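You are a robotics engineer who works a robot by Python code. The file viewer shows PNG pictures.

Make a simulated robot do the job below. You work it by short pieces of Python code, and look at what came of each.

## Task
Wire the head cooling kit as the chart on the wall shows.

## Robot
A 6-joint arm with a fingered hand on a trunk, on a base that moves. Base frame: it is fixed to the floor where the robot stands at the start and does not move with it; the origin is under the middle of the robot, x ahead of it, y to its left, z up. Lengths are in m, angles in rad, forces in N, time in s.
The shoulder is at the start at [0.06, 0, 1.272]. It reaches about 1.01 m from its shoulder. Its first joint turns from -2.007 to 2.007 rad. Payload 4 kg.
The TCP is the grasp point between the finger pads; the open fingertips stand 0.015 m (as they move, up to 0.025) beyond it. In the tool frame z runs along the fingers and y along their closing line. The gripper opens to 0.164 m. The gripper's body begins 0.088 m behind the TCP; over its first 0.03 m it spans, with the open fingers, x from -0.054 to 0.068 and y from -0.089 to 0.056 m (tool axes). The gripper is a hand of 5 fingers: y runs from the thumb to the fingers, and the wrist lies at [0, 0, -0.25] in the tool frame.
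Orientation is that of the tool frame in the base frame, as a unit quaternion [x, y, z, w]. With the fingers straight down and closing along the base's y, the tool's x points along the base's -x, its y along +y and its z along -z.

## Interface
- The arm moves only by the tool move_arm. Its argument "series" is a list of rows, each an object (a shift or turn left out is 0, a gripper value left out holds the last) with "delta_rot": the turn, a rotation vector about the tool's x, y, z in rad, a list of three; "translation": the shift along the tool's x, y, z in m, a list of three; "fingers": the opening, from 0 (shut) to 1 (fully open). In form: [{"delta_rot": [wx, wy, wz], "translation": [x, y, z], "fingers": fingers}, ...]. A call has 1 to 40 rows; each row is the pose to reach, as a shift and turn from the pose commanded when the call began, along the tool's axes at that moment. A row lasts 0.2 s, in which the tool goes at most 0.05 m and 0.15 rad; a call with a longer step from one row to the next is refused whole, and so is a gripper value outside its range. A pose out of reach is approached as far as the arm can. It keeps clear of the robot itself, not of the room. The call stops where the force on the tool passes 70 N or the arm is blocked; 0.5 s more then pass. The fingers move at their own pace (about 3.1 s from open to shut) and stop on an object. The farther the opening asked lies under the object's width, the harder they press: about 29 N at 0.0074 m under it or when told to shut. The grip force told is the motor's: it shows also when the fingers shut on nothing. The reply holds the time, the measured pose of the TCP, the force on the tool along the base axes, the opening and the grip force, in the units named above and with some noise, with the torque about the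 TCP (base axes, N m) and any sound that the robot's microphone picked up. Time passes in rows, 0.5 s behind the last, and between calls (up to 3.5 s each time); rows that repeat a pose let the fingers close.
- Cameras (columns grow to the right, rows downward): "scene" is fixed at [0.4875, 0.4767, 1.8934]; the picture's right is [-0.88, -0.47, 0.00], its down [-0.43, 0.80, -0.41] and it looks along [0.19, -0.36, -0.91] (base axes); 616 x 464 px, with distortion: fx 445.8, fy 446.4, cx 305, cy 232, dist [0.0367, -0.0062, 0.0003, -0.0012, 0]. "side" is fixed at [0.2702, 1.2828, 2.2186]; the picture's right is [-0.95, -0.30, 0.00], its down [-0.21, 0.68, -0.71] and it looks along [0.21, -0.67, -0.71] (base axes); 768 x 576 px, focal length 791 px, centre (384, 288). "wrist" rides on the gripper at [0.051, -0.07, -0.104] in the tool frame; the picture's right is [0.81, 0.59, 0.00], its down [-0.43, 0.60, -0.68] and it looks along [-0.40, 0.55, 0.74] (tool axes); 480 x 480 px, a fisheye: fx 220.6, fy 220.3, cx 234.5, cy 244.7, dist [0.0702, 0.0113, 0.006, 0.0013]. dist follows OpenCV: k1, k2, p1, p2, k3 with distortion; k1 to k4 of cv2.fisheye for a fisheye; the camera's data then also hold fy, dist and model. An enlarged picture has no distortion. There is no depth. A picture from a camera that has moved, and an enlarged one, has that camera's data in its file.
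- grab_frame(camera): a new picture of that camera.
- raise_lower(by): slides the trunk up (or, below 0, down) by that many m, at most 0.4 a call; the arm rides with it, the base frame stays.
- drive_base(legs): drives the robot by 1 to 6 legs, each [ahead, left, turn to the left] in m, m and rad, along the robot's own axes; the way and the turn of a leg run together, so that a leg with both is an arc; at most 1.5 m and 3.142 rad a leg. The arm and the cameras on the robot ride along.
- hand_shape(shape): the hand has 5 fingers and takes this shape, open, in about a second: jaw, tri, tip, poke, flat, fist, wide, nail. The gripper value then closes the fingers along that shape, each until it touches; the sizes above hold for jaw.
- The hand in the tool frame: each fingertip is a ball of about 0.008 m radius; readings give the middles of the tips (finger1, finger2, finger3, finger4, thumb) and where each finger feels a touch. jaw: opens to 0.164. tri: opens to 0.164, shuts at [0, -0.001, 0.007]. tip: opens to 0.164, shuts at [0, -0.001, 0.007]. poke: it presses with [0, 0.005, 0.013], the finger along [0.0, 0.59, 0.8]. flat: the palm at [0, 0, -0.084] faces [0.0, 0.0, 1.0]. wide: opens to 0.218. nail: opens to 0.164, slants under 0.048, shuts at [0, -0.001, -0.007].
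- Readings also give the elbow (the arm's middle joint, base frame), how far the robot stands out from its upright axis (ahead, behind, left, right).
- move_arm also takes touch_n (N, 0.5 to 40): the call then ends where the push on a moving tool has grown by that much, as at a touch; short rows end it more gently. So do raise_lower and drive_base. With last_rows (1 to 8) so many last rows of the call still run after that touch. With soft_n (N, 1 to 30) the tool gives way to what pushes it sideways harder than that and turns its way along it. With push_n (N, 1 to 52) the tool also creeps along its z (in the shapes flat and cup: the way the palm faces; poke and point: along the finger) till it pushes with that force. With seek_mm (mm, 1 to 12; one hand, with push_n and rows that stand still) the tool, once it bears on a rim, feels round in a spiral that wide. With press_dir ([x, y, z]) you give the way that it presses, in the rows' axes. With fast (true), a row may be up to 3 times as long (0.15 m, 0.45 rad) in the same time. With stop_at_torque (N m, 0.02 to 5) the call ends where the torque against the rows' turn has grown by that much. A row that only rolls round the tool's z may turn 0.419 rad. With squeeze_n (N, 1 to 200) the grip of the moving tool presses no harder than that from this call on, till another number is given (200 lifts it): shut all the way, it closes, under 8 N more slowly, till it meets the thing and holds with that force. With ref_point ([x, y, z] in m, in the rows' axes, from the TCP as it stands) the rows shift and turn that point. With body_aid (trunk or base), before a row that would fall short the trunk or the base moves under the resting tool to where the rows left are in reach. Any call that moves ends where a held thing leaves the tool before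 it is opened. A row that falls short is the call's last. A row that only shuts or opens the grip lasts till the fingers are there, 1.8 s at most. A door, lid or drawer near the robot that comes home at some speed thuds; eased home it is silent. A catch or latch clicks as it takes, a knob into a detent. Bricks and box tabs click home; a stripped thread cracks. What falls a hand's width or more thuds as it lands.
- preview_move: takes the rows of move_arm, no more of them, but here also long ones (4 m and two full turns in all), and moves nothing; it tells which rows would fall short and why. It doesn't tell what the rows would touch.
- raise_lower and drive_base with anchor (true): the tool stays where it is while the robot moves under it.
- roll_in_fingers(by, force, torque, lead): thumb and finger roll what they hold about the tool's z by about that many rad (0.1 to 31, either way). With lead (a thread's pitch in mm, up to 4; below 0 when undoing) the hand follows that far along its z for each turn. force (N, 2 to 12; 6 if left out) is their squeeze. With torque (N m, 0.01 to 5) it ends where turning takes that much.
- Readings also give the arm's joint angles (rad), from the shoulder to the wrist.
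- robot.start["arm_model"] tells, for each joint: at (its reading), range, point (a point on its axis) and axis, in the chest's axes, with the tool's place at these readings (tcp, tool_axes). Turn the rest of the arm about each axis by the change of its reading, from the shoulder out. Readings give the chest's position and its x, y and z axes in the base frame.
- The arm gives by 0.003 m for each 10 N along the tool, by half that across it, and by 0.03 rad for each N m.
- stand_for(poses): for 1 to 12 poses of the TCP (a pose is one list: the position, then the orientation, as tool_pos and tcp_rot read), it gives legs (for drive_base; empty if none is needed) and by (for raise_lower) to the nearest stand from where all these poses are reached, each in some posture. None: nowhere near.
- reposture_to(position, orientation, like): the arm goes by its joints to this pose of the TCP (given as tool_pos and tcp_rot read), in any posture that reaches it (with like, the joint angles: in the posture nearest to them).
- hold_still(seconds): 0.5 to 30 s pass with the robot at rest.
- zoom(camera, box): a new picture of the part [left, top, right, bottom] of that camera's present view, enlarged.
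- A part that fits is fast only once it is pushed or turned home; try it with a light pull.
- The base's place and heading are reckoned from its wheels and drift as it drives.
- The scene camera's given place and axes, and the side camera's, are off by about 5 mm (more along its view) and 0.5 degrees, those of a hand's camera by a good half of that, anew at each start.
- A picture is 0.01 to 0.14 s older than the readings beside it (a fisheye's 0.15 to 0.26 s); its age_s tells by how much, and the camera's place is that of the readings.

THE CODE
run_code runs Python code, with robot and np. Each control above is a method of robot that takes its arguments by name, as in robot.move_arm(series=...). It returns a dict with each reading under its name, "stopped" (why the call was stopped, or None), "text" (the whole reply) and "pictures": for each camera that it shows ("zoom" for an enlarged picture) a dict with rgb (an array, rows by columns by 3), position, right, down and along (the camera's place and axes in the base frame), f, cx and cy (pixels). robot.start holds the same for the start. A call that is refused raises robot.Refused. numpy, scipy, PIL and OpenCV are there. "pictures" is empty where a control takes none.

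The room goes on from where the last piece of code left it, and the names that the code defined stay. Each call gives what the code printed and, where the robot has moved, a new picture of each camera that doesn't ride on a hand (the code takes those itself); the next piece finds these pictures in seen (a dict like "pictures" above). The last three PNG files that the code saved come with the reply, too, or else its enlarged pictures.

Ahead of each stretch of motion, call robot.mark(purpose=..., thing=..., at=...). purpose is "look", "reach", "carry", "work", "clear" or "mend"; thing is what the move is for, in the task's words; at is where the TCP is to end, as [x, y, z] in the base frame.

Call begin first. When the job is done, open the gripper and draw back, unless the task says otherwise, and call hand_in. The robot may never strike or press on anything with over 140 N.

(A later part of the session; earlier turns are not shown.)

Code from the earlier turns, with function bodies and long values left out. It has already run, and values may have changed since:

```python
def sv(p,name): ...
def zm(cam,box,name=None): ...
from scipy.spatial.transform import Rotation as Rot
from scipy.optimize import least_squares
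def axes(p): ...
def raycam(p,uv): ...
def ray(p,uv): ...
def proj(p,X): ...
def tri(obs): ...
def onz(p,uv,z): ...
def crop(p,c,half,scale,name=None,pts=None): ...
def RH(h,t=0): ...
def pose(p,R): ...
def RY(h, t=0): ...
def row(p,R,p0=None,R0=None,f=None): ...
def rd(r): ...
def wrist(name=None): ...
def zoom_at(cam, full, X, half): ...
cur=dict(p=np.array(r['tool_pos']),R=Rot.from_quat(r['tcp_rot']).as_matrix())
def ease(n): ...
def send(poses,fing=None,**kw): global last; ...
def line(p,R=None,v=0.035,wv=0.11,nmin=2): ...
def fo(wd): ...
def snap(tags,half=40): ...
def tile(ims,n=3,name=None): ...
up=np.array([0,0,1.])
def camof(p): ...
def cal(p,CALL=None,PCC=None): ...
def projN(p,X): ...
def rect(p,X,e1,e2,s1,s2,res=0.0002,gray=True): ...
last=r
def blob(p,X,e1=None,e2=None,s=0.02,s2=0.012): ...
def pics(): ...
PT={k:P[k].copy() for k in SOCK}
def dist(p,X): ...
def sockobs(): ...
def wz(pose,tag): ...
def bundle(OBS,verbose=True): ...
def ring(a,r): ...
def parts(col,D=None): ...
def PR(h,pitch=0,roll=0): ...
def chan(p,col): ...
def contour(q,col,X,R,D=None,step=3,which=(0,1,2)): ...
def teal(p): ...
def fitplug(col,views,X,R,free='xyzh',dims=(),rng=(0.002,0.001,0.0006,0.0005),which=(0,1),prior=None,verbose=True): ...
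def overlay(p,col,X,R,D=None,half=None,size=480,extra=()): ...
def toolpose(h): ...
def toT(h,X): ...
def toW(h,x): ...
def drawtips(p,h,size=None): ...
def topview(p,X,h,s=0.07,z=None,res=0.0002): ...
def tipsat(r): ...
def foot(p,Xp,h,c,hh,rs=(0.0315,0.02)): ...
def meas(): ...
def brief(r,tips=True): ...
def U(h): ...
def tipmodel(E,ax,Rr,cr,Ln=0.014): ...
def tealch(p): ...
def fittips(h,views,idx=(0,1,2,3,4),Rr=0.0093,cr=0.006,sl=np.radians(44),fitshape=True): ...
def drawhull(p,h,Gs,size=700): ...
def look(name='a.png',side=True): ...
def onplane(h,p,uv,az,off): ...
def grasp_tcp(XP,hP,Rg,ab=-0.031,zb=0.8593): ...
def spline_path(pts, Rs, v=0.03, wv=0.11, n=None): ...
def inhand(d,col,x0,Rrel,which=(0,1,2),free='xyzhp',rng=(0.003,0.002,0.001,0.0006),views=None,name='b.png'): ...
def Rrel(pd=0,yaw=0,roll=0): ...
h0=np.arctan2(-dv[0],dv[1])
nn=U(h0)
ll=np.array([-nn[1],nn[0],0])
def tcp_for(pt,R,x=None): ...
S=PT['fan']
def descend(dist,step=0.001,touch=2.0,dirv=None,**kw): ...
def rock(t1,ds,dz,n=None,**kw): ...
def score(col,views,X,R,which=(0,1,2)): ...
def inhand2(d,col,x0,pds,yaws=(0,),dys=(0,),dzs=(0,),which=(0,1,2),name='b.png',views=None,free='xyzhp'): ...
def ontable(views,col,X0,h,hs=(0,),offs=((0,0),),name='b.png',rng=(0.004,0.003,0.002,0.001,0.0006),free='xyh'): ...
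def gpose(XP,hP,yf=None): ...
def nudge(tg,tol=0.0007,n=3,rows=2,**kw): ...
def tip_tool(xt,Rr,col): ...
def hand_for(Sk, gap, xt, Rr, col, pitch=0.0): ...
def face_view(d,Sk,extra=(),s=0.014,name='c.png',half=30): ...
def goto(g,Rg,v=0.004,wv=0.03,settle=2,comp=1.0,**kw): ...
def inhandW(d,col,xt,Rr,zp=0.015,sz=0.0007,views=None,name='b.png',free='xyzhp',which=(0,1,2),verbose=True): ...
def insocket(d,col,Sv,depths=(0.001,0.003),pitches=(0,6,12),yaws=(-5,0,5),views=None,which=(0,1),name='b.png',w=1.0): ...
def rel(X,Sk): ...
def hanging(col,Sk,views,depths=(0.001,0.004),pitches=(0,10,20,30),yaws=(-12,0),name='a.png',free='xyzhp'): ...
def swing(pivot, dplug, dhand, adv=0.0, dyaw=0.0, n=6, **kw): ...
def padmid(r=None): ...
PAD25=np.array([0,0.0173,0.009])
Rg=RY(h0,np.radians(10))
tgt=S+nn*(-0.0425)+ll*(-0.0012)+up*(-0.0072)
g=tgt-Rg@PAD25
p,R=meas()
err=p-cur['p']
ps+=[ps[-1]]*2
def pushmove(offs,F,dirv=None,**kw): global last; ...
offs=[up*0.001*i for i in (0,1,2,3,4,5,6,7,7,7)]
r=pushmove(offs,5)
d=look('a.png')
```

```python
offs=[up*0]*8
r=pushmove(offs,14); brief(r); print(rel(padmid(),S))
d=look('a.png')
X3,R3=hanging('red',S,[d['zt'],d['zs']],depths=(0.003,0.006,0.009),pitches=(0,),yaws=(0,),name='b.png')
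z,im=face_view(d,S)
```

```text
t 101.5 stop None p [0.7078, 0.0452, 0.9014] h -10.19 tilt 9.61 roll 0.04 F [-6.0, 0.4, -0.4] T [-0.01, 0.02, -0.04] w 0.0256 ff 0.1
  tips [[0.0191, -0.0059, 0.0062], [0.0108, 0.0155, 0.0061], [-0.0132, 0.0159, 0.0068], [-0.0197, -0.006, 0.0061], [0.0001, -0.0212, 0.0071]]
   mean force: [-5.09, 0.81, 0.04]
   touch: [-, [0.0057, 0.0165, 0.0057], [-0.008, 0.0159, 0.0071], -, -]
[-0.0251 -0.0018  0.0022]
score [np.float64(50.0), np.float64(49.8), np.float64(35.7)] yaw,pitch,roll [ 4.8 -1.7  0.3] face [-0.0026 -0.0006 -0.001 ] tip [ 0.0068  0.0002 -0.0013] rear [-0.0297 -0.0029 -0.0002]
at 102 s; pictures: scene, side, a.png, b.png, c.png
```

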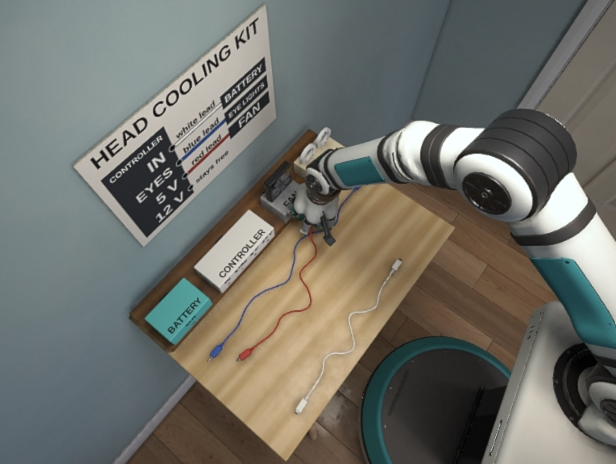

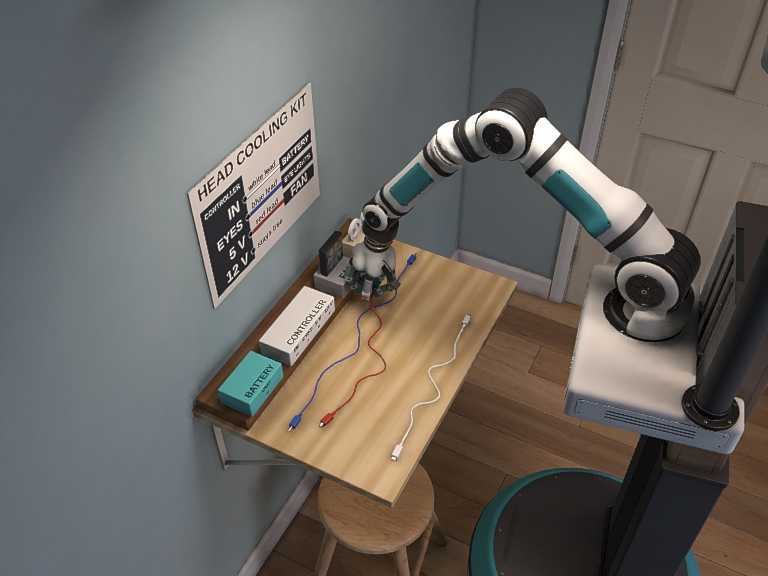

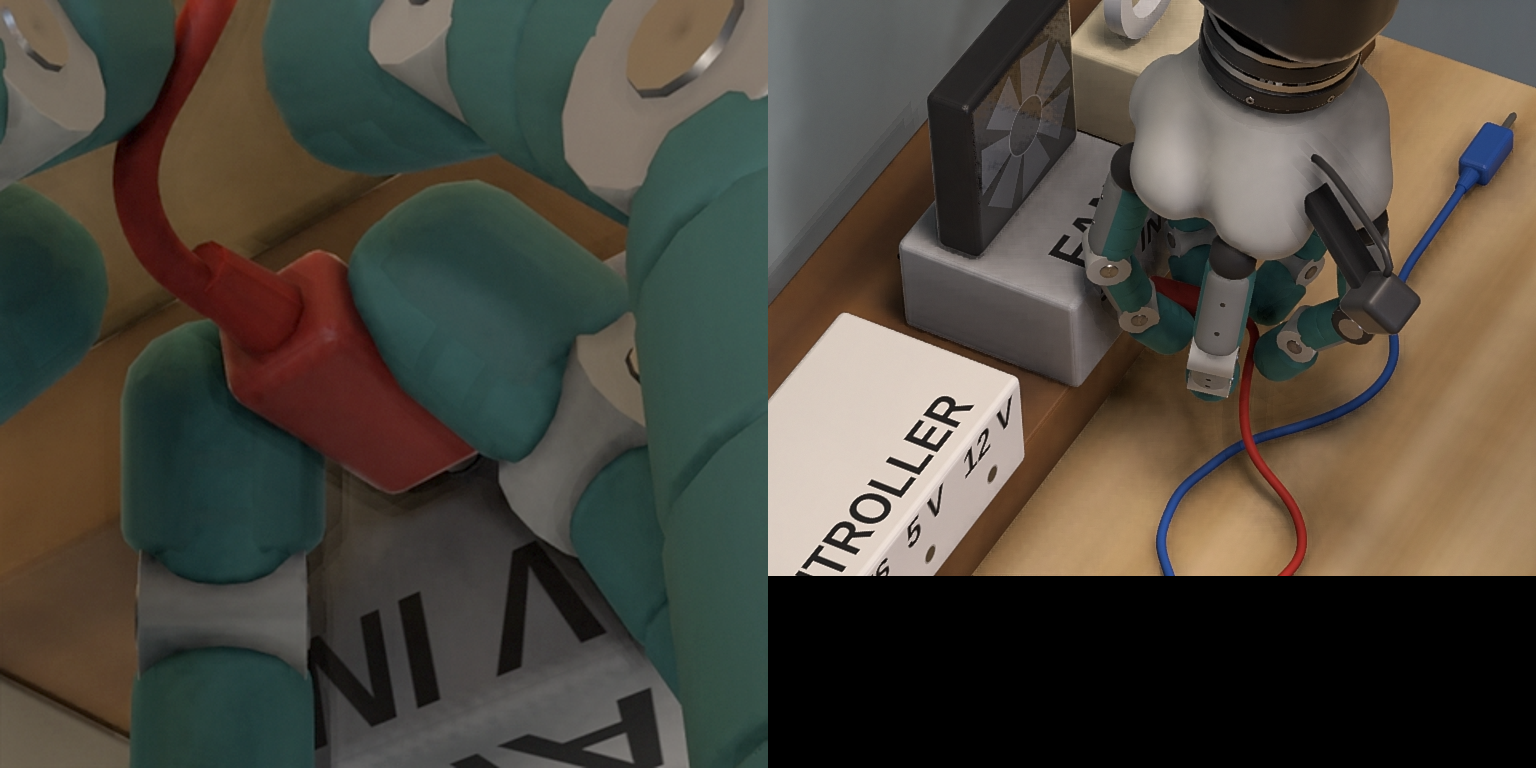

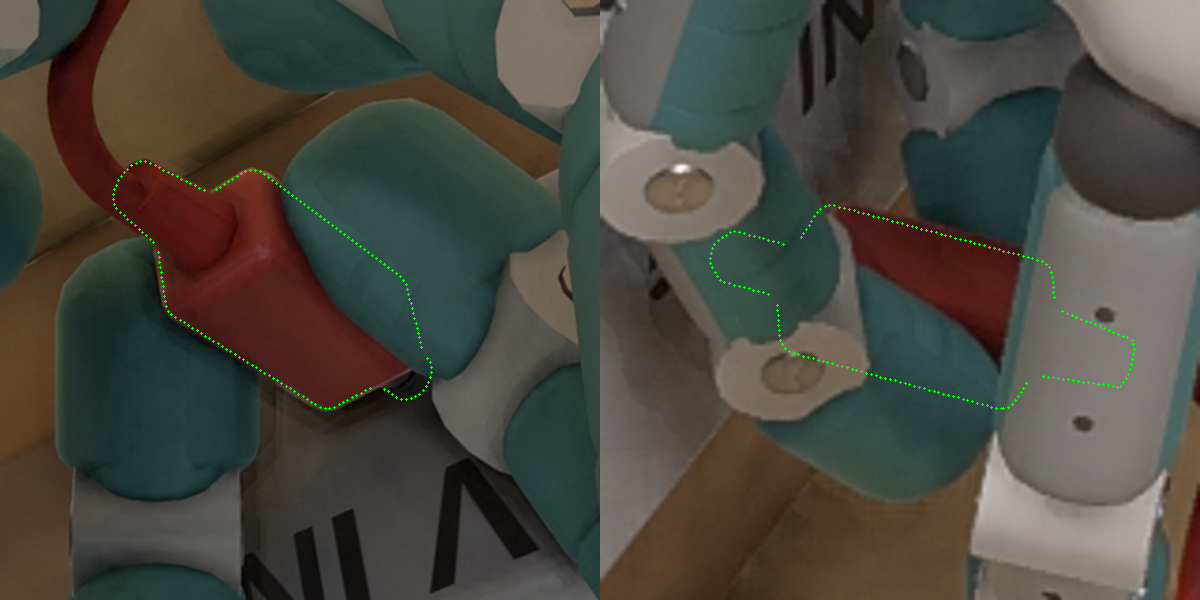

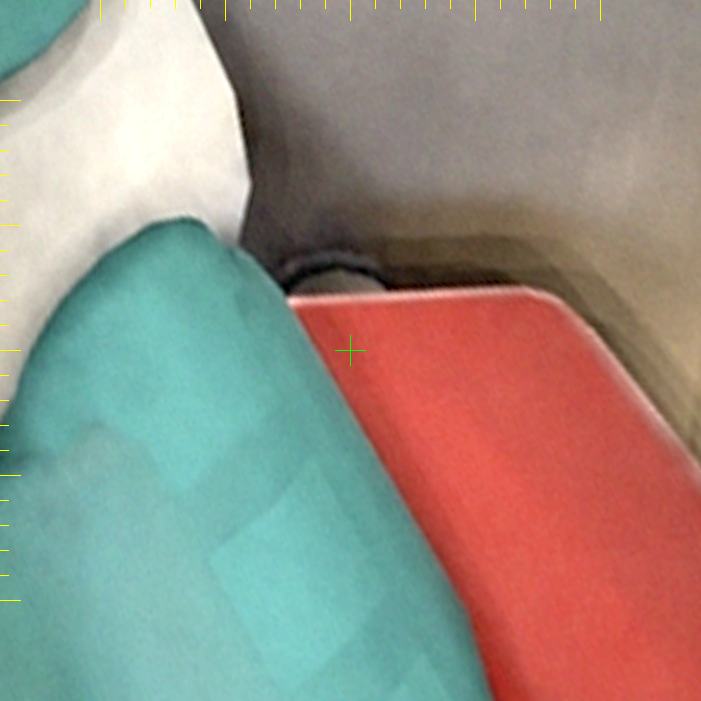

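```python
p,R=meas(); print(rel(p,S))
c0=cur['p'].copy(); R0=cur['R'].copy()
robot.mark(purpose='mend',thing='red plug in the FAN socket',at=[float(v) for v in p-nn*0.017])
back=[0.002,0.005,0.009,0.013,0.017,0.019,0.019,0.019,0.019,0.019]
lat=[0.001,0.0015]+[0.0015]*8
wd=[0.0256,0.033,0.039,0.039,0.036,0.028,0.02,0.016,0.016,0.016]
r=send([(c0-nn*b+ll*l,R0) for b,l in zip(back,lat)],fing=[fo(w) for w in wd]); brief(r); print(rel(padmid(),S))
d=look('a.png')
X3,R3=hanging('red',S,[d['zt'],d['zs']],depths=(0.003,0.006,0.009),pitches=(0,6),yaws=(0,),name='b.png')
z,im=face_view(d,S)
```

```text
[-0.0417 -0.0006  0.006 ]
t 104.7 stop None p [0.693, 0.0487, 0.9019] h -10.26 tilt 9.93 roll 0.08 F [0.7, 0.3, -0.2] T [0.0, -0.02, 0.03] w 0.0152 ff 0.1
  tips [[0.0156, -0.0052, 0.0066], [0.0109, 0.0131, 0.0065], [-0.01, 0.0124, 0.0069], [-0.0143, -0.0052, 0.006], [-0.0002, -0.0154, 0.0072]]
   mean force: [0.06, 0.05, 0.33]
   touch: [-, [0.003, 0.0156, 0.0066], [-0.0033, 0.0146, 0.0059], -, -]
[-0.0432  0.0007  0.0021]
score [np.float64(37.0), np.float64(36.9), np.float64(36.7)] yaw,pitch,roll [-2.1 -3.9  0. ] face [-0.0067  0.0013  0.0008] tip [0.0028 0.001  0.0002] rear [-0.0338  0.0023  0.0027]
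at 105 s; pictures: scene, side, a.png, b.png, c.png
```

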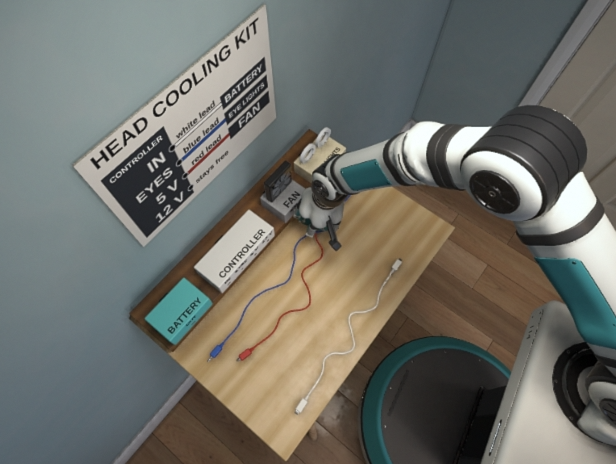

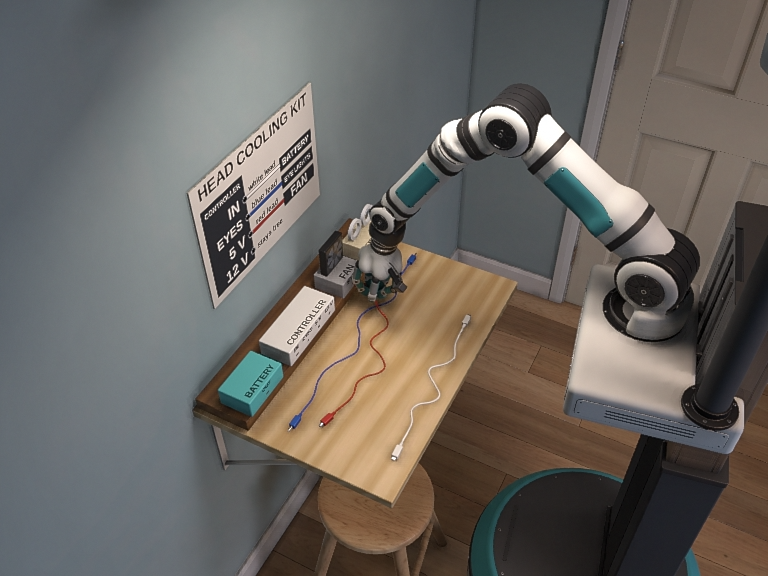

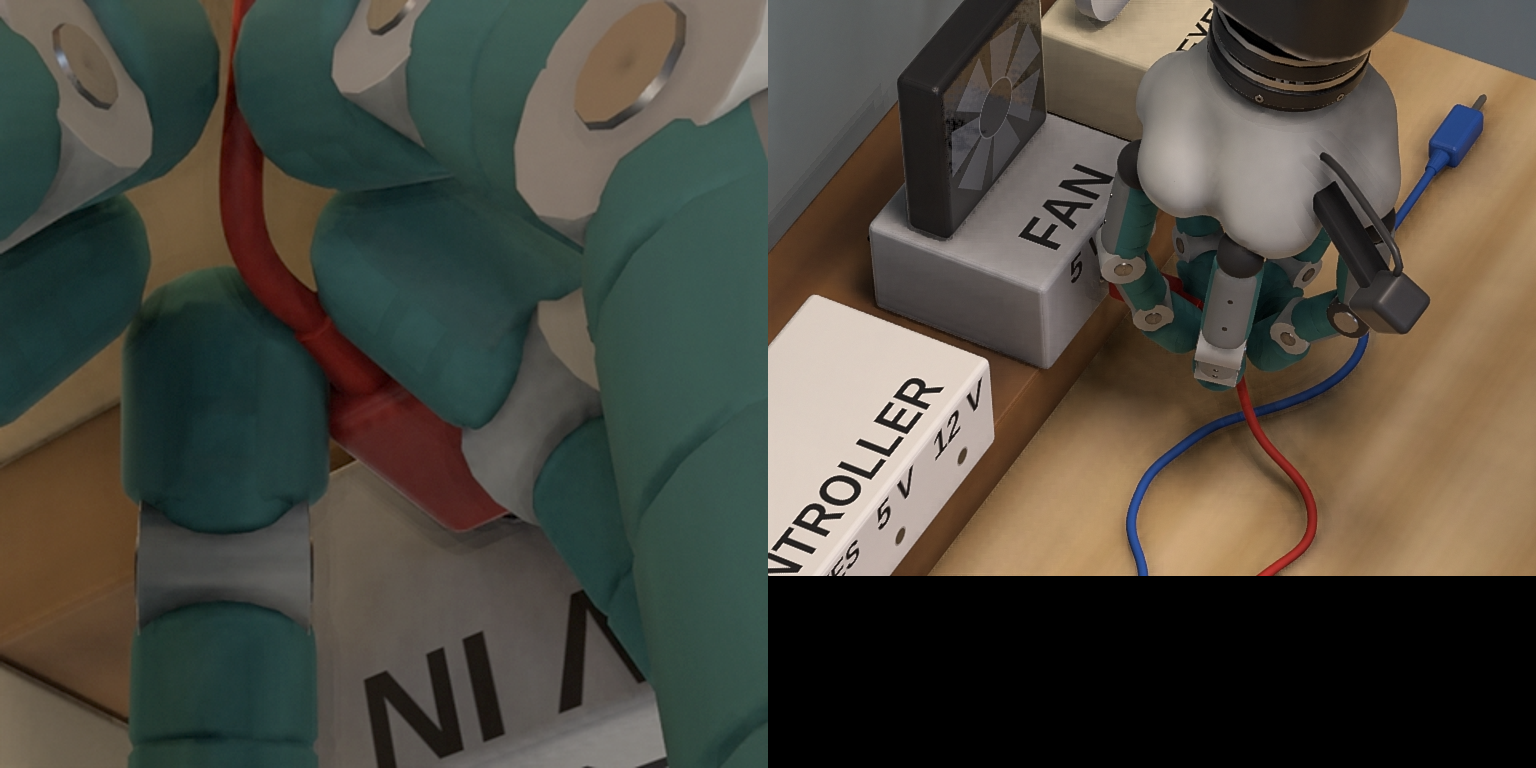

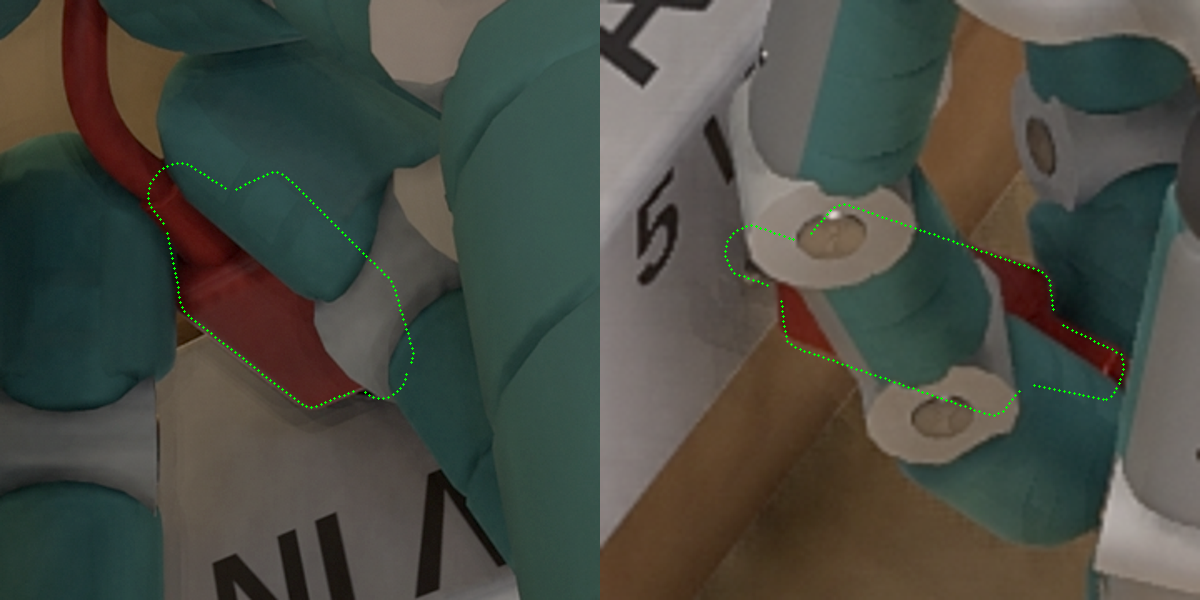

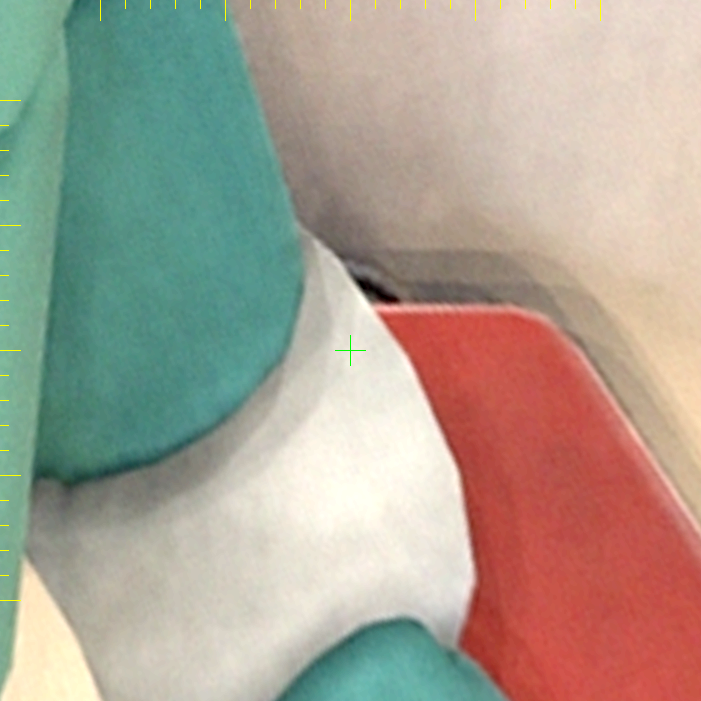

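```python
robot.mark(purpose='work',thing='red plug into the FAN socket',at=[float(v) for v in meas()[0]+nn*0.008])
o=-ll*0.001-up*0.001
offs=[o*0.5]+[o]*9
r=pushmove(offs,15); brief(r); print(rel(padmid(),S))
d=look('a.png')
X3,R3=hanging('red',S,[d['zt'],d['zs']],depths=(0.003,0.006,0.009),pitches=(0,),yaws=(0,),name='b.png')
z,im=face_view(d,S)
```

```text
t 107.2 stop None p [0.7043, 0.0482, 0.8996] h -10.1 tilt 9.36 roll 0.09 F [-13.9, 1.6, 0.8] T [0.0, 0.0, 0.0] w 0.0168 ff 0.1
  tips [[0.0153, -0.0042, 0.0072], [0.01, 0.0118, 0.0074], [-0.0107, 0.0119, 0.0056], [-0.0143, -0.0052, 0.006], [-0.0007, -0.0161, 0.0063]]
   mean force: [-10.77, 1.92, 0.7]
   touch: [-, [0.0071, 0.0172, 0.005], [-0.0064, 0.0167, 0.0054], -, -]
   heard: snap
[-0.0329  0.0014 -0.0003]
score [np.float64(33.3), np.float64(33.2), np.float64(22.1)] yaw,pitch,roll [ 0.4 -0.3 -0. ] face [-0.0021  0.0015  0.0007] tip [0.0074 0.0016 0.0007] rear [-0.0293  0.0013  0.0009]
at 107 s; pictures: scene, side, a.png, b.png, c.png
```

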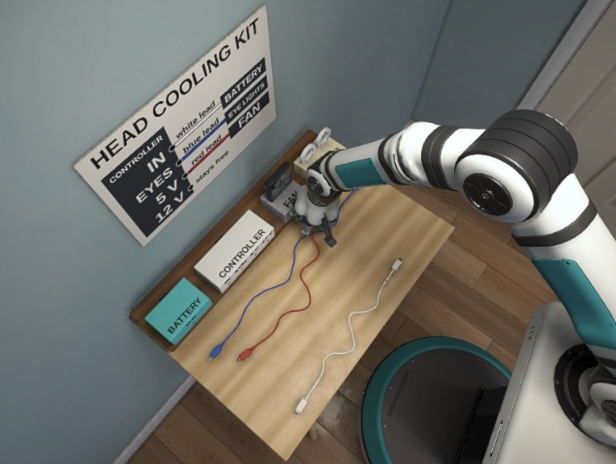

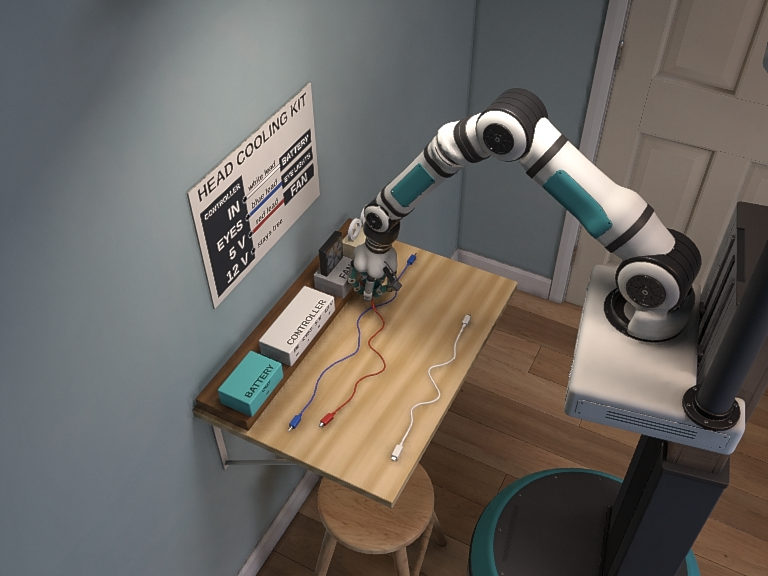

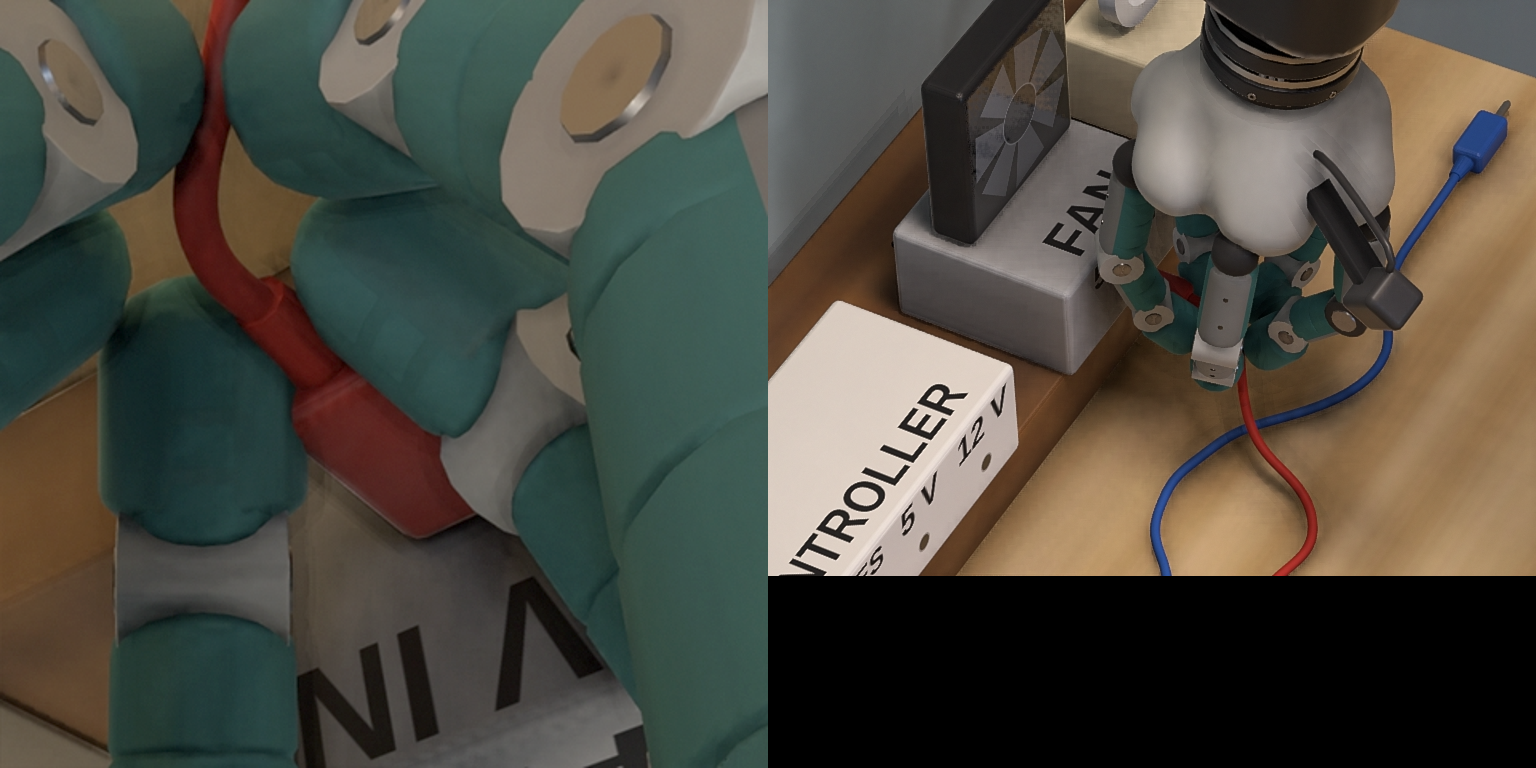

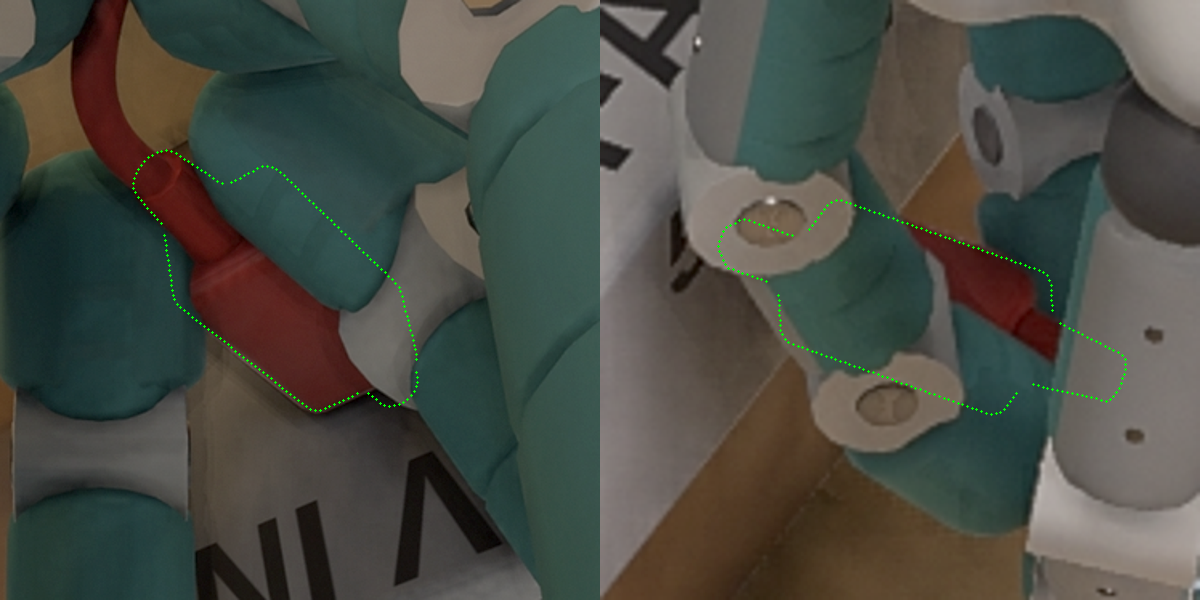

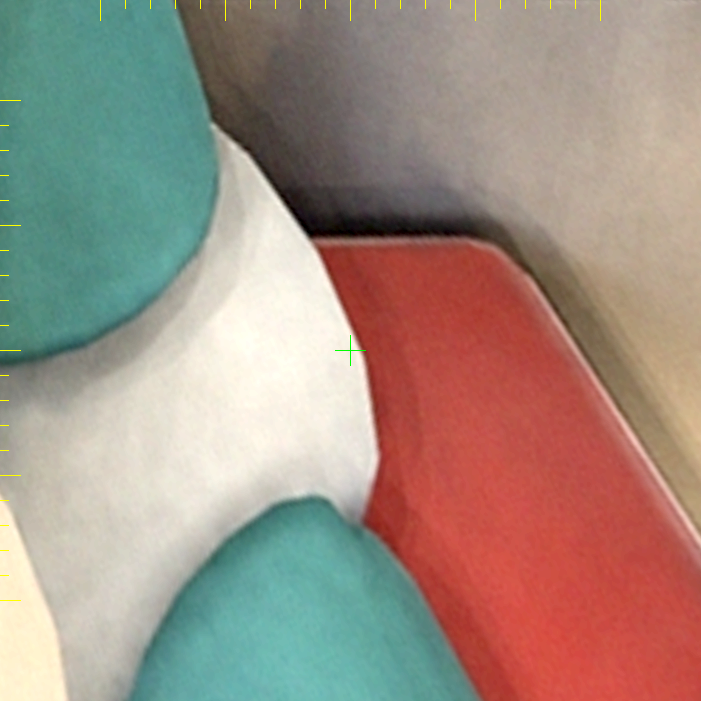

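```python
c0=cur['p'].copy(); R0=cur['R'].copy()
robot.mark(purpose='work',thing='light pull on the red plug in the FAN socket',at=[float(v) for v in meas()[0]-nn*0.005])
back=[0.003,0.006,0.008,0.010,0.011,0.011,0.011,0.011]
r=send([(c0-nn*b,R0) for b in back],fing=fo(0.012)); brief(r); print(rel(padmid(),S))
d=look('a.png')
z,im=face_view(d,S)
```

```text
t 109.0 stop None p [0.702, 0.0466, 0.9034] h -10.18 tilt 10.02 roll -0.0 F [6.5, -0.3, 0.8] T [-0.02, -0.01, 0.01] w 0.0141 ff 9.2
  tips [[0.0095, -0.0024, 0.0036], [0.0078, 0.0072, 0.0051], [-0.0072, 0.009, 0.0049], [-0.0075, -0.0019, 0.0019], [-0.0001, -0.0118, 0.0049]]
   mean force: [6.42, -0.66, 0.22]
[-0.0388  0.0001  0.0045]
at 109 s; pictures: scene, side, a.png, c.png
```

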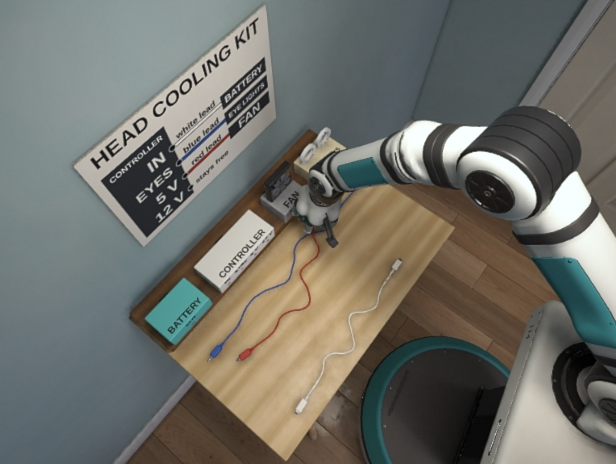

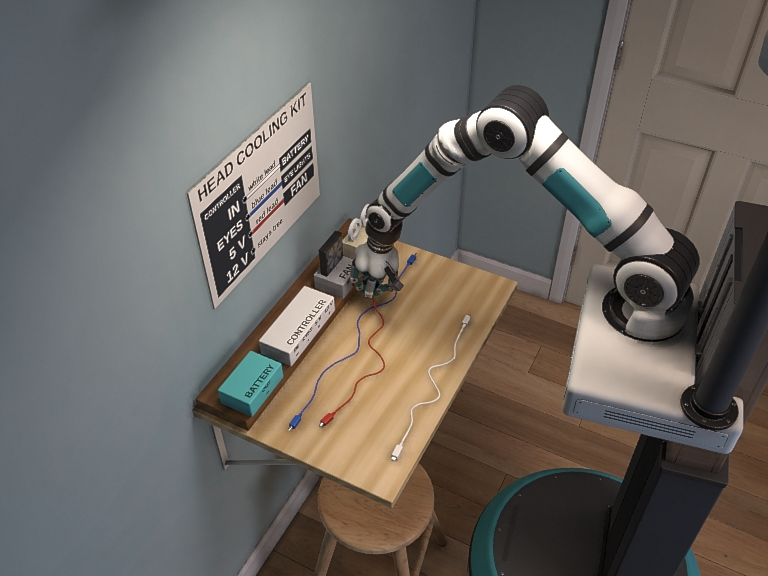

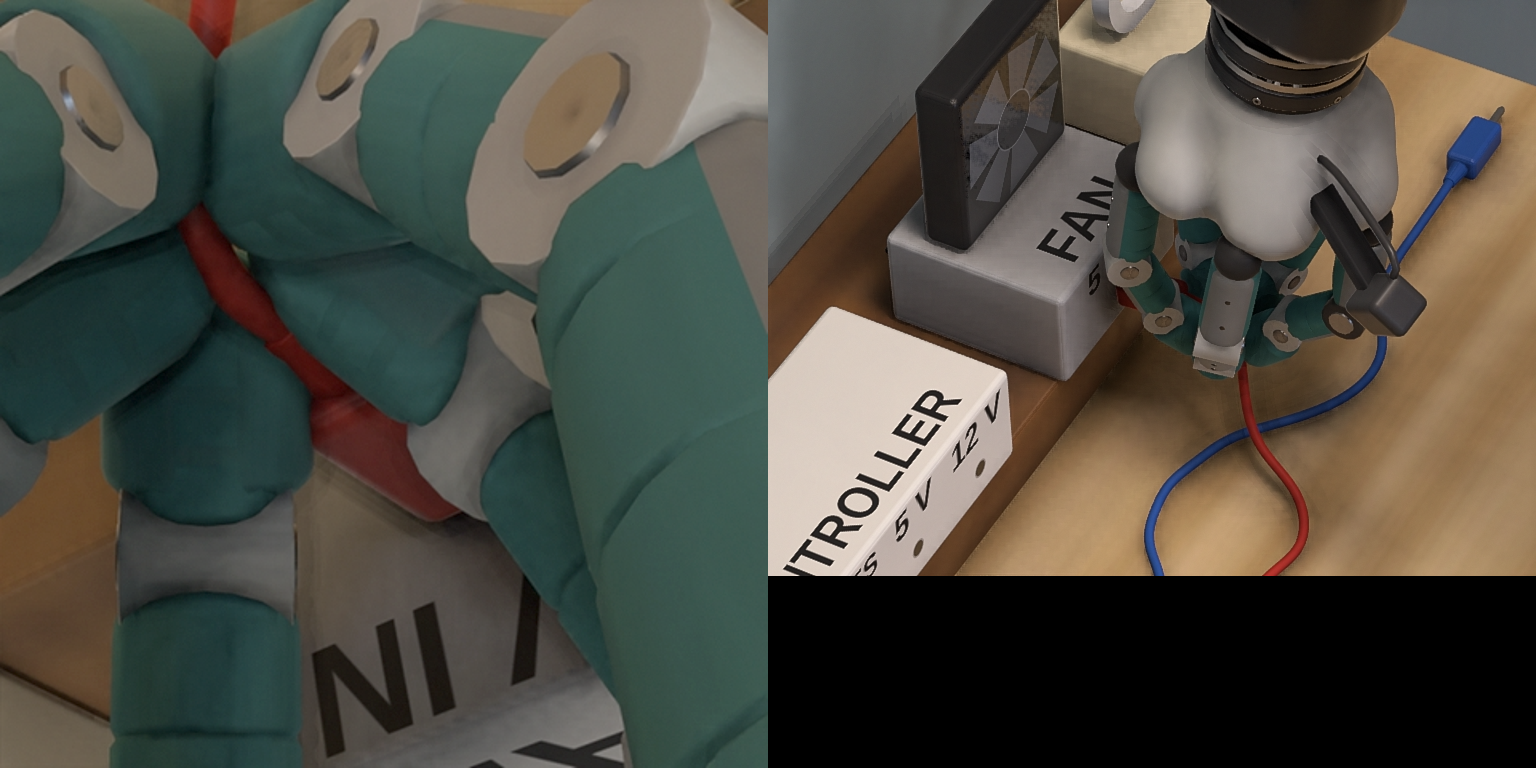

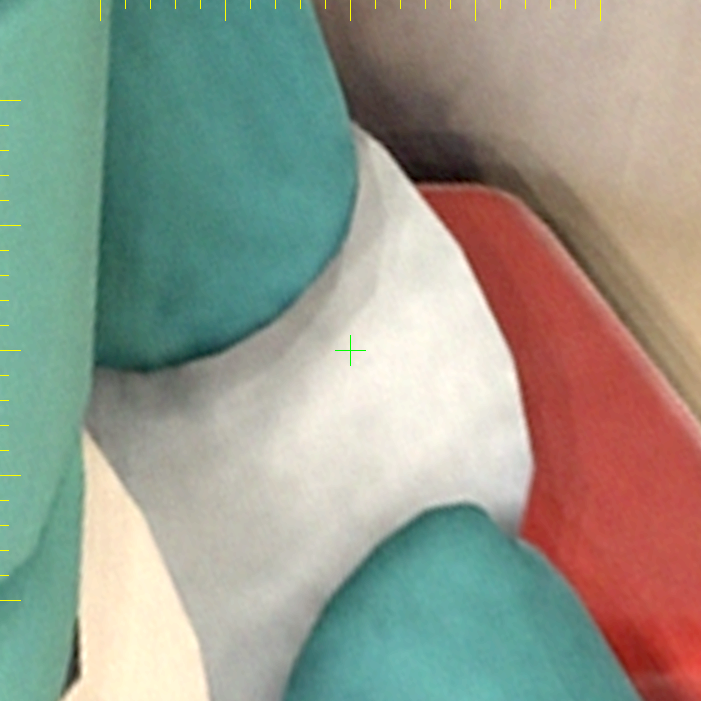

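```python
robot.mark(purpose='clear',thing='red plug in the FAN socket',at=[float(v) for v in meas()[0]-nn*0.002])
r=send([(cur['p']-nn*0.001,cur['R'])]*3,fing=fo(0.0155)); brief(r); print(rel(padmid(),S))
d=look('a.png')
print(r['text'])
for j in robot.start['arm_model']['joints'] if 'joints' in robot.start['arm_model'] else [robot.start['arm_model']]: print(j)
```

```text
t 110.1 stop None p [0.6991, 0.0464, 0.9017] h -10.26 tilt 9.76 roll 0.06 F [-0.5, 0.3, 0.3] T [-0.01, -0.01, -0.02] w 0.0155 ff 0.0
  tips [[0.0156, -0.0063, 0.0075], [0.0098, 0.0125, 0.0066], [-0.0103, 0.0125, 0.0069], [-0.0155, -0.0051, 0.0074], [0.0004, -0.0166, 0.0065]]
   mean force: [1.24, 0.24, -0.73]
   touch: [-, [0.0042, 0.0151, 0.0052], -, -, -]
[-0.037  -0.0012  0.0017]
time_s: 110.1
tool_pos: [0.6991, 0.0464, 0.9017]
tcp_rot: [0.765, 0.639, 0.055, 0.065]
force: [-0.5, 0.3, 0.3]
mean force: [1.24, 0.24, -0.73]
torque: [-0.01, -0.01, -0.02]
width: 0.0155
finger_force: 0.0
shape: jaw
fingertips: [[0.0156, -0.0063, 0.0075], [0.0098, 0.0125, 0.0066], [-0.0103, 0.0125, 0.0069], [-0.0155, -0.0051, 0.0074], [0.0004, -0.0166, 0.0065]]
touch: [-, [0.0042, 0.0151, 0.0052], -, -, -]
joint angles: [0.279, 0.888, 0.0, 1.665, 0.049, 0.417, -0.147]
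elbow: [0.4071, 0.1239, 1.4665]
joints allow a turn about the tool's z of: [3.142, -2.793]
trunk travel left (down, up): [-0.8, 0.19]
robot x, y, heading: [0.0613, 0.2078, -0.003]
stands out: [0.69, 0.331, 0.308, 0.308]
chest position: [0.0647, 0.2088, 1.2704]
chest axes: [[1.0, -0.0025, -0.0019], [0.0025, 1.0, -0.0003], [0.0019, 0.0002, 1.0]]
{'at': [0.38903, 0.12165, 0.0, 1.90206, -0.00052, 1.11788, -1.95931], 'range': [[-1.95477, 1.95477], [-0.31416, 2.70526], [0.0, 0.0], [0.03491, 2.56563], [-2.86234, 2.86234], [-1.41372, 1.41372], [-3.00197, 3.00197]], 'point': [[0.0589, -0.0004, -0.0996], [0.0588, -0.0004, 0.0004], [0.0706, -0.0053, 0.1054], [0.1338, -0.0314, 0.3459], [0.2572, -0.082, 0.3244], [0.4861, -0.1757, 0.2044], [0.4861, -0.1757, 0.1344]], 'axis': [[0.001, 0.0003, -1.0], [0.3794, 0.9253, 0.0007], [0.0, 0.0, 0.0], [0.3794, 0.9253, 0.0007], [0.8324, -0.341, -0.4368], [0.3791, 0.9253, 0.0002], [0.0008, -0.0002, -1.0]], 'slides': [False, False, False, False, False, False, False], 'tcp': [0.4863, -0.1758, -0.0457], 'tool_axes': [[-1.0, 0.0004, -0.0008], [0.0004, 1.0, -0.0002], [0.0008, -0.0002, -1.0]]}
at 110 s; pictures: scene, side, a.png
```

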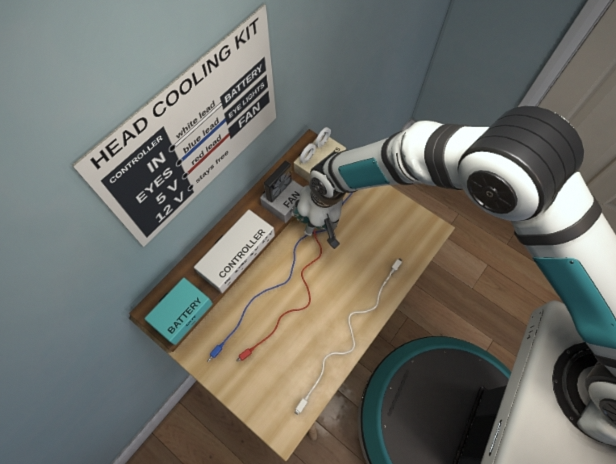

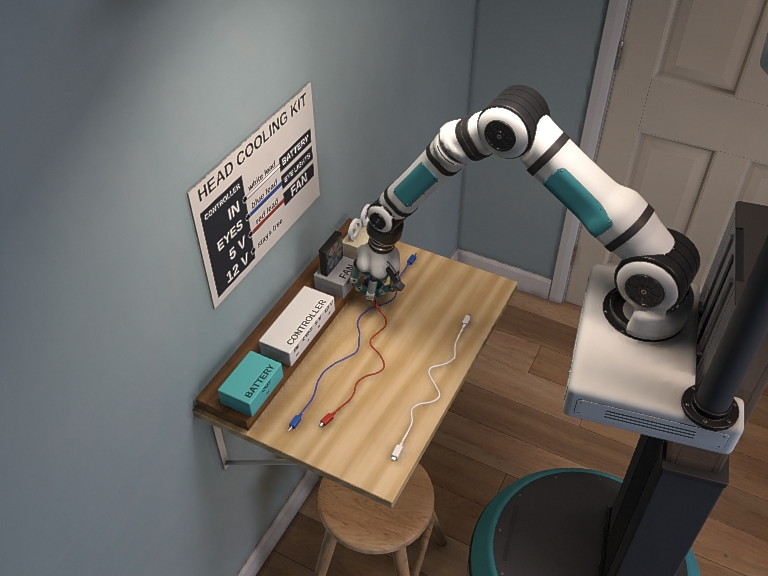

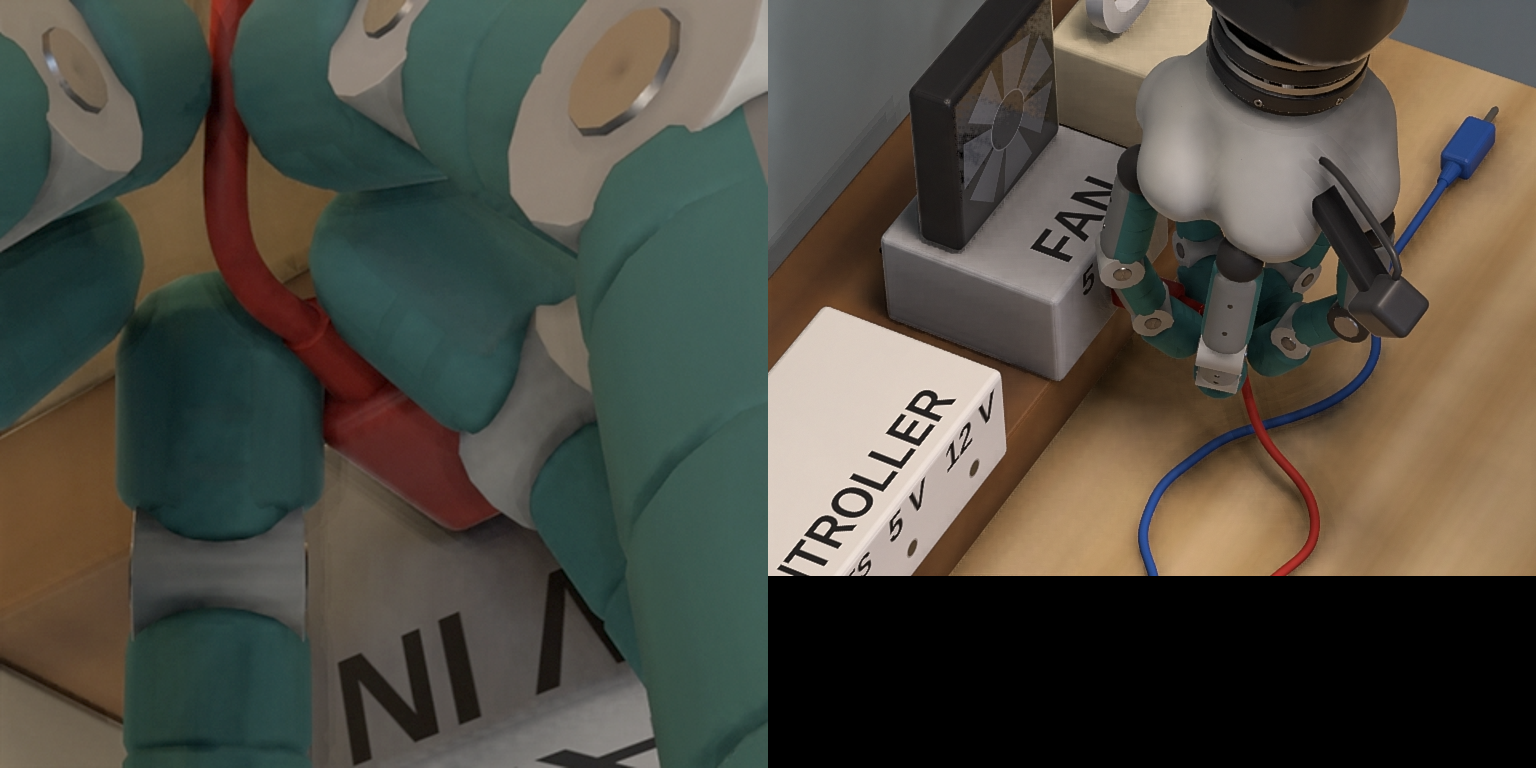

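```python
AM=robot.start['arm_model']
print([k for k in last.keys()])
Q0=np.array(AM['at']); QR=np.array(AM['range']); JP=np.array(AM['point']); JA=np.array(AM['axis']); IDX=[0,1,3,4,5,6]
def FKc(q):
    p=np.array(AM['tcp']); R=np.array(AM['tool_axes']).T
    for i in IDX[::-1]:
        Ri=Rot.from_rotvec(JA[i]/np.linalg.norm(JA[i])*(q[i]-Q0[i])).as_matrix(); p=JP[i]+Ri@(p-JP[i]); R=Ri@R
    return p,R
def getk(r,s):
    for k in r:
        if k.replace('_',' ')==s or k==s: return np.array(r[k])
qn=getk(last,'joint angles'); CP=getk(last,'chest position'); CA=getk(last,'chest axes').T
def FK(q,dz=0):
    p,R=FKc(q); return CP+[0,0,dz]+CA@p,CA@R
print(FK(qn),meas())
def IK(p,R,q0,dz=0):
    def res(x):
        q=q0.copy(); q[IDX]=x; a,B=FK(q,dz); return np.r_[a-p,0.2*Rot.from_matrix(B@R.T).as_rotvec(),1e-5*(x-q0[IDX])]
    s=least_squares(res,q0[IDX]); q=q0.copy(); q[IDX]=s.x; return q,np.linalg.norm(s.fun[:6])
def RP(h,t,az):
    # pen pose: tool azimuth az (deg, in the tool's x-y plane) points along heading h, wrist tilted back by t
    B=RY(h,t); a=np.radians(az-90)
    return B@Rot.from_rotvec([0,0,-a]).as_matrix()
R=RP(0,0,-18); print(R@[np.cos(np.radians(-18)),np.sin(np.radians(-18)),0])
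PICK={'rL':([0.66,0.39],68),'bR':([0.6528,-0.0969],-100),'bL':([0.7414,0.3996],79),'wR':([0.4731,0.0648],-98),'wL':([0.5187,0.408],83)}
DEST={'rL':'5V','bR':'eye','bL':'EYES','wR':'IN','wL':'bat'}
print(PT.keys())
```

```text
['stopped', 'text', 'time_s', 'tool_pos', 'tcp_rot', 'force', 'mean force', 'torque', 'width', 'finger_force', 'shape', 'fingertips', 'touch', 'joint angles', 'elbow', "joints allow a turn about the tool's z of", 'trunk travel left (down, up)', 'robot x, y, heading', 'stands out', 'chest position', 'chest axes', 'pictures']
(array([0.6988, 0.0469, 0.9016]), array([[ 0.1766,  0.9697,  0.169 ],
       [ 0.9843, -0.1743, -0.0284],
       [ 0.0018,  0.1714, -0.9852]])) (array([0.6991, 0.0464, 0.9017]), array([[ 0.178 ,  0.9697,  0.1671],
       [ 0.984 , -0.1756, -0.0291],
       [ 0.0011,  0.1696, -0.9855]]))
[ 1. -0.  0.]
dict_keys(['bat', 'IN', 'EYES', '5V', '12V', 'fan', 'eye', 'bLtail', 'rLtail', 'bRtail', 'rRtail', 'wLtail', 'wRtail', 'tabRF', 'batTBL', 'conTBL'])
at 110 s; pictures: none, as the robot has not moved
```

```python
def sols(p,R,dz=0):
    out=[]
    for j4 in (-2,-0.7,0.7,2):
        for j5 in (-0.6,0.6):
            for j6 in (-2,0,2):
                q0=qn.copy(); q0[4]=j4;q0[5]=j5;q0[6]=j6
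                q,e=IK(p,R,q0,dz)
                q[4]=(q[4]+np.pi)%(2*np.pi)-np.pi; q[6]=(q[6]+np.pi)%(2*np.pi)-np.pi;q[5]=(q[5]+np.pi)%(2*np.pi)-np.pi
                if e<1e-3 and not any(np.linalg.norm(q-o)<0.05 for o in out): out.append(q)
    return sorted(out,key=lambda q:abs(q[4]))
for dz in (0,0.15):
  for az in (-18,-90):
    print('--- az',az,'dz',dz)
    for k,(xy,h) in PICK.items():
        a=sols(np.array([*xy,0.87]),RP(np.radians(h),np.radians(40),az),dz)
        b=sols(PT[DEST[k]]-nn*0.035+up*0.012,RP(h0,np.radians(40),az),dz)
        print(k,'pick',[np.round(np.degrees(q[4:])).astype(int).tolist() for q in a],'sock',[np.round(np.degrees(q[4:])).astype(int).tolist() for q in b], np.round(np.degrees(b[0][[0,1,3]])))
```

```text
--- az -18 dz 0
rL pick [[-87, -35, 137], [93, 35, -43]] sock [[22, -22, 97], [-158, 22, -83]] [ -3.  50. 112.]
bR pick [[-61, 47, -117], [119, -47, 63]] sock [[-47, -21, 134], [133, 21, -46]] [ 34.  52. 106.]
bL pick [[66, 43, -22], [-114, -43, 158]] sock [[33, -22, 91], [-147, 22, -89]] [ -8.  50. 109.]
wR pick [[-74, 41, -79], [106, -41, 101]] sock [[45, -21, 84], [-135, 21, -96]] [-13.  52. 106.]
wL pick [[-84, -39, 117], [96, 39, -63]] sock [[76, -22, 61], [-104, 22, -119]] [-24.  56.  95.]
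--- az -90 dz 0
rL pick [[-87, -35, -151], [93, 35, 29]] sock [[22, -22, 169], [-158, 22, -11]] [ -3.  50. 112.]
bR pick [[-61, 47, -45], [119, -47, 135]] sock [[-47, -21, -154], [133, 21, 26]] [ 34.  52. 106.]
bL pick [[66, 43, 50], [-114, -43, -130]] sock [[33, -22, 163], [-147, 22, -17]] [ -8.  50. 109.]
wR pick [[-74, 41, -7], [106, -41, 173]] sock [[45, -21, 156], [-135, 21, -24]] [-13.  52. 106.]
wL pick [[-84, -39, -171], [96, 39, 9]] sock [[76, -22, 133], [-104, 22, -47]] [-24.  56.  95.]
--- az -18 dz 0.15
rL pick [[-79, -36, 127], [101, 36, -53]] sock [[17, -30, 103], [-163, 30, -77]] [-3. 73. 97.]
bR pick [[-64, 45, -113], [116, -45, 67]] sock [[-36, -27, 122], [145, 27, -58]] [34. 74. 91.]
bL pick [[69, 42, -26], [-111, -42, 154]] sock [[25, -29, 100], [-155, 28, -80]] [-8. 73. 95.]
wR pick [[-83, 40, -68], [97, -40, 112]] sock [[34, -27, 95], [-146, 27, -85]] [-13.  74.  91.]
wL pick [[-75, -40, 105], [105, 40, -75]] sock [[62, -24, 76], [-118, 24, -104]] [-24.  78.  79.]
--- az -90 dz 0.15
rL pick [[-79, -36, -161], [101, 36, 19]] sock [[17, -30, 175], [-163, 30, -5]] [-3. 73. 97.]
bR pick [[-64, 45, -41], [116, -45, 139]] sock [[-35, -27, -166], [145, 27, 14]] [34. 74. 91.]
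bL pick [[69, 42, 46], [-111, -42, -134]] sock [[25, -29, 172], [-155, 28, -8]] [-8. 73. 95.]
wR pick [[-83, 40, 4], [97, -40, -176]] sock [[34, -27, 167], [-146, 27, -13]] [-13.  74.  91.]
wL pick [[-75, -40, 177], [105, 40, -3]] sock [[62, -24, 148], [-118, 24, -32]] [-24.  78.  79.]
at 110 s; pictures: none, as the robot has not moved
```

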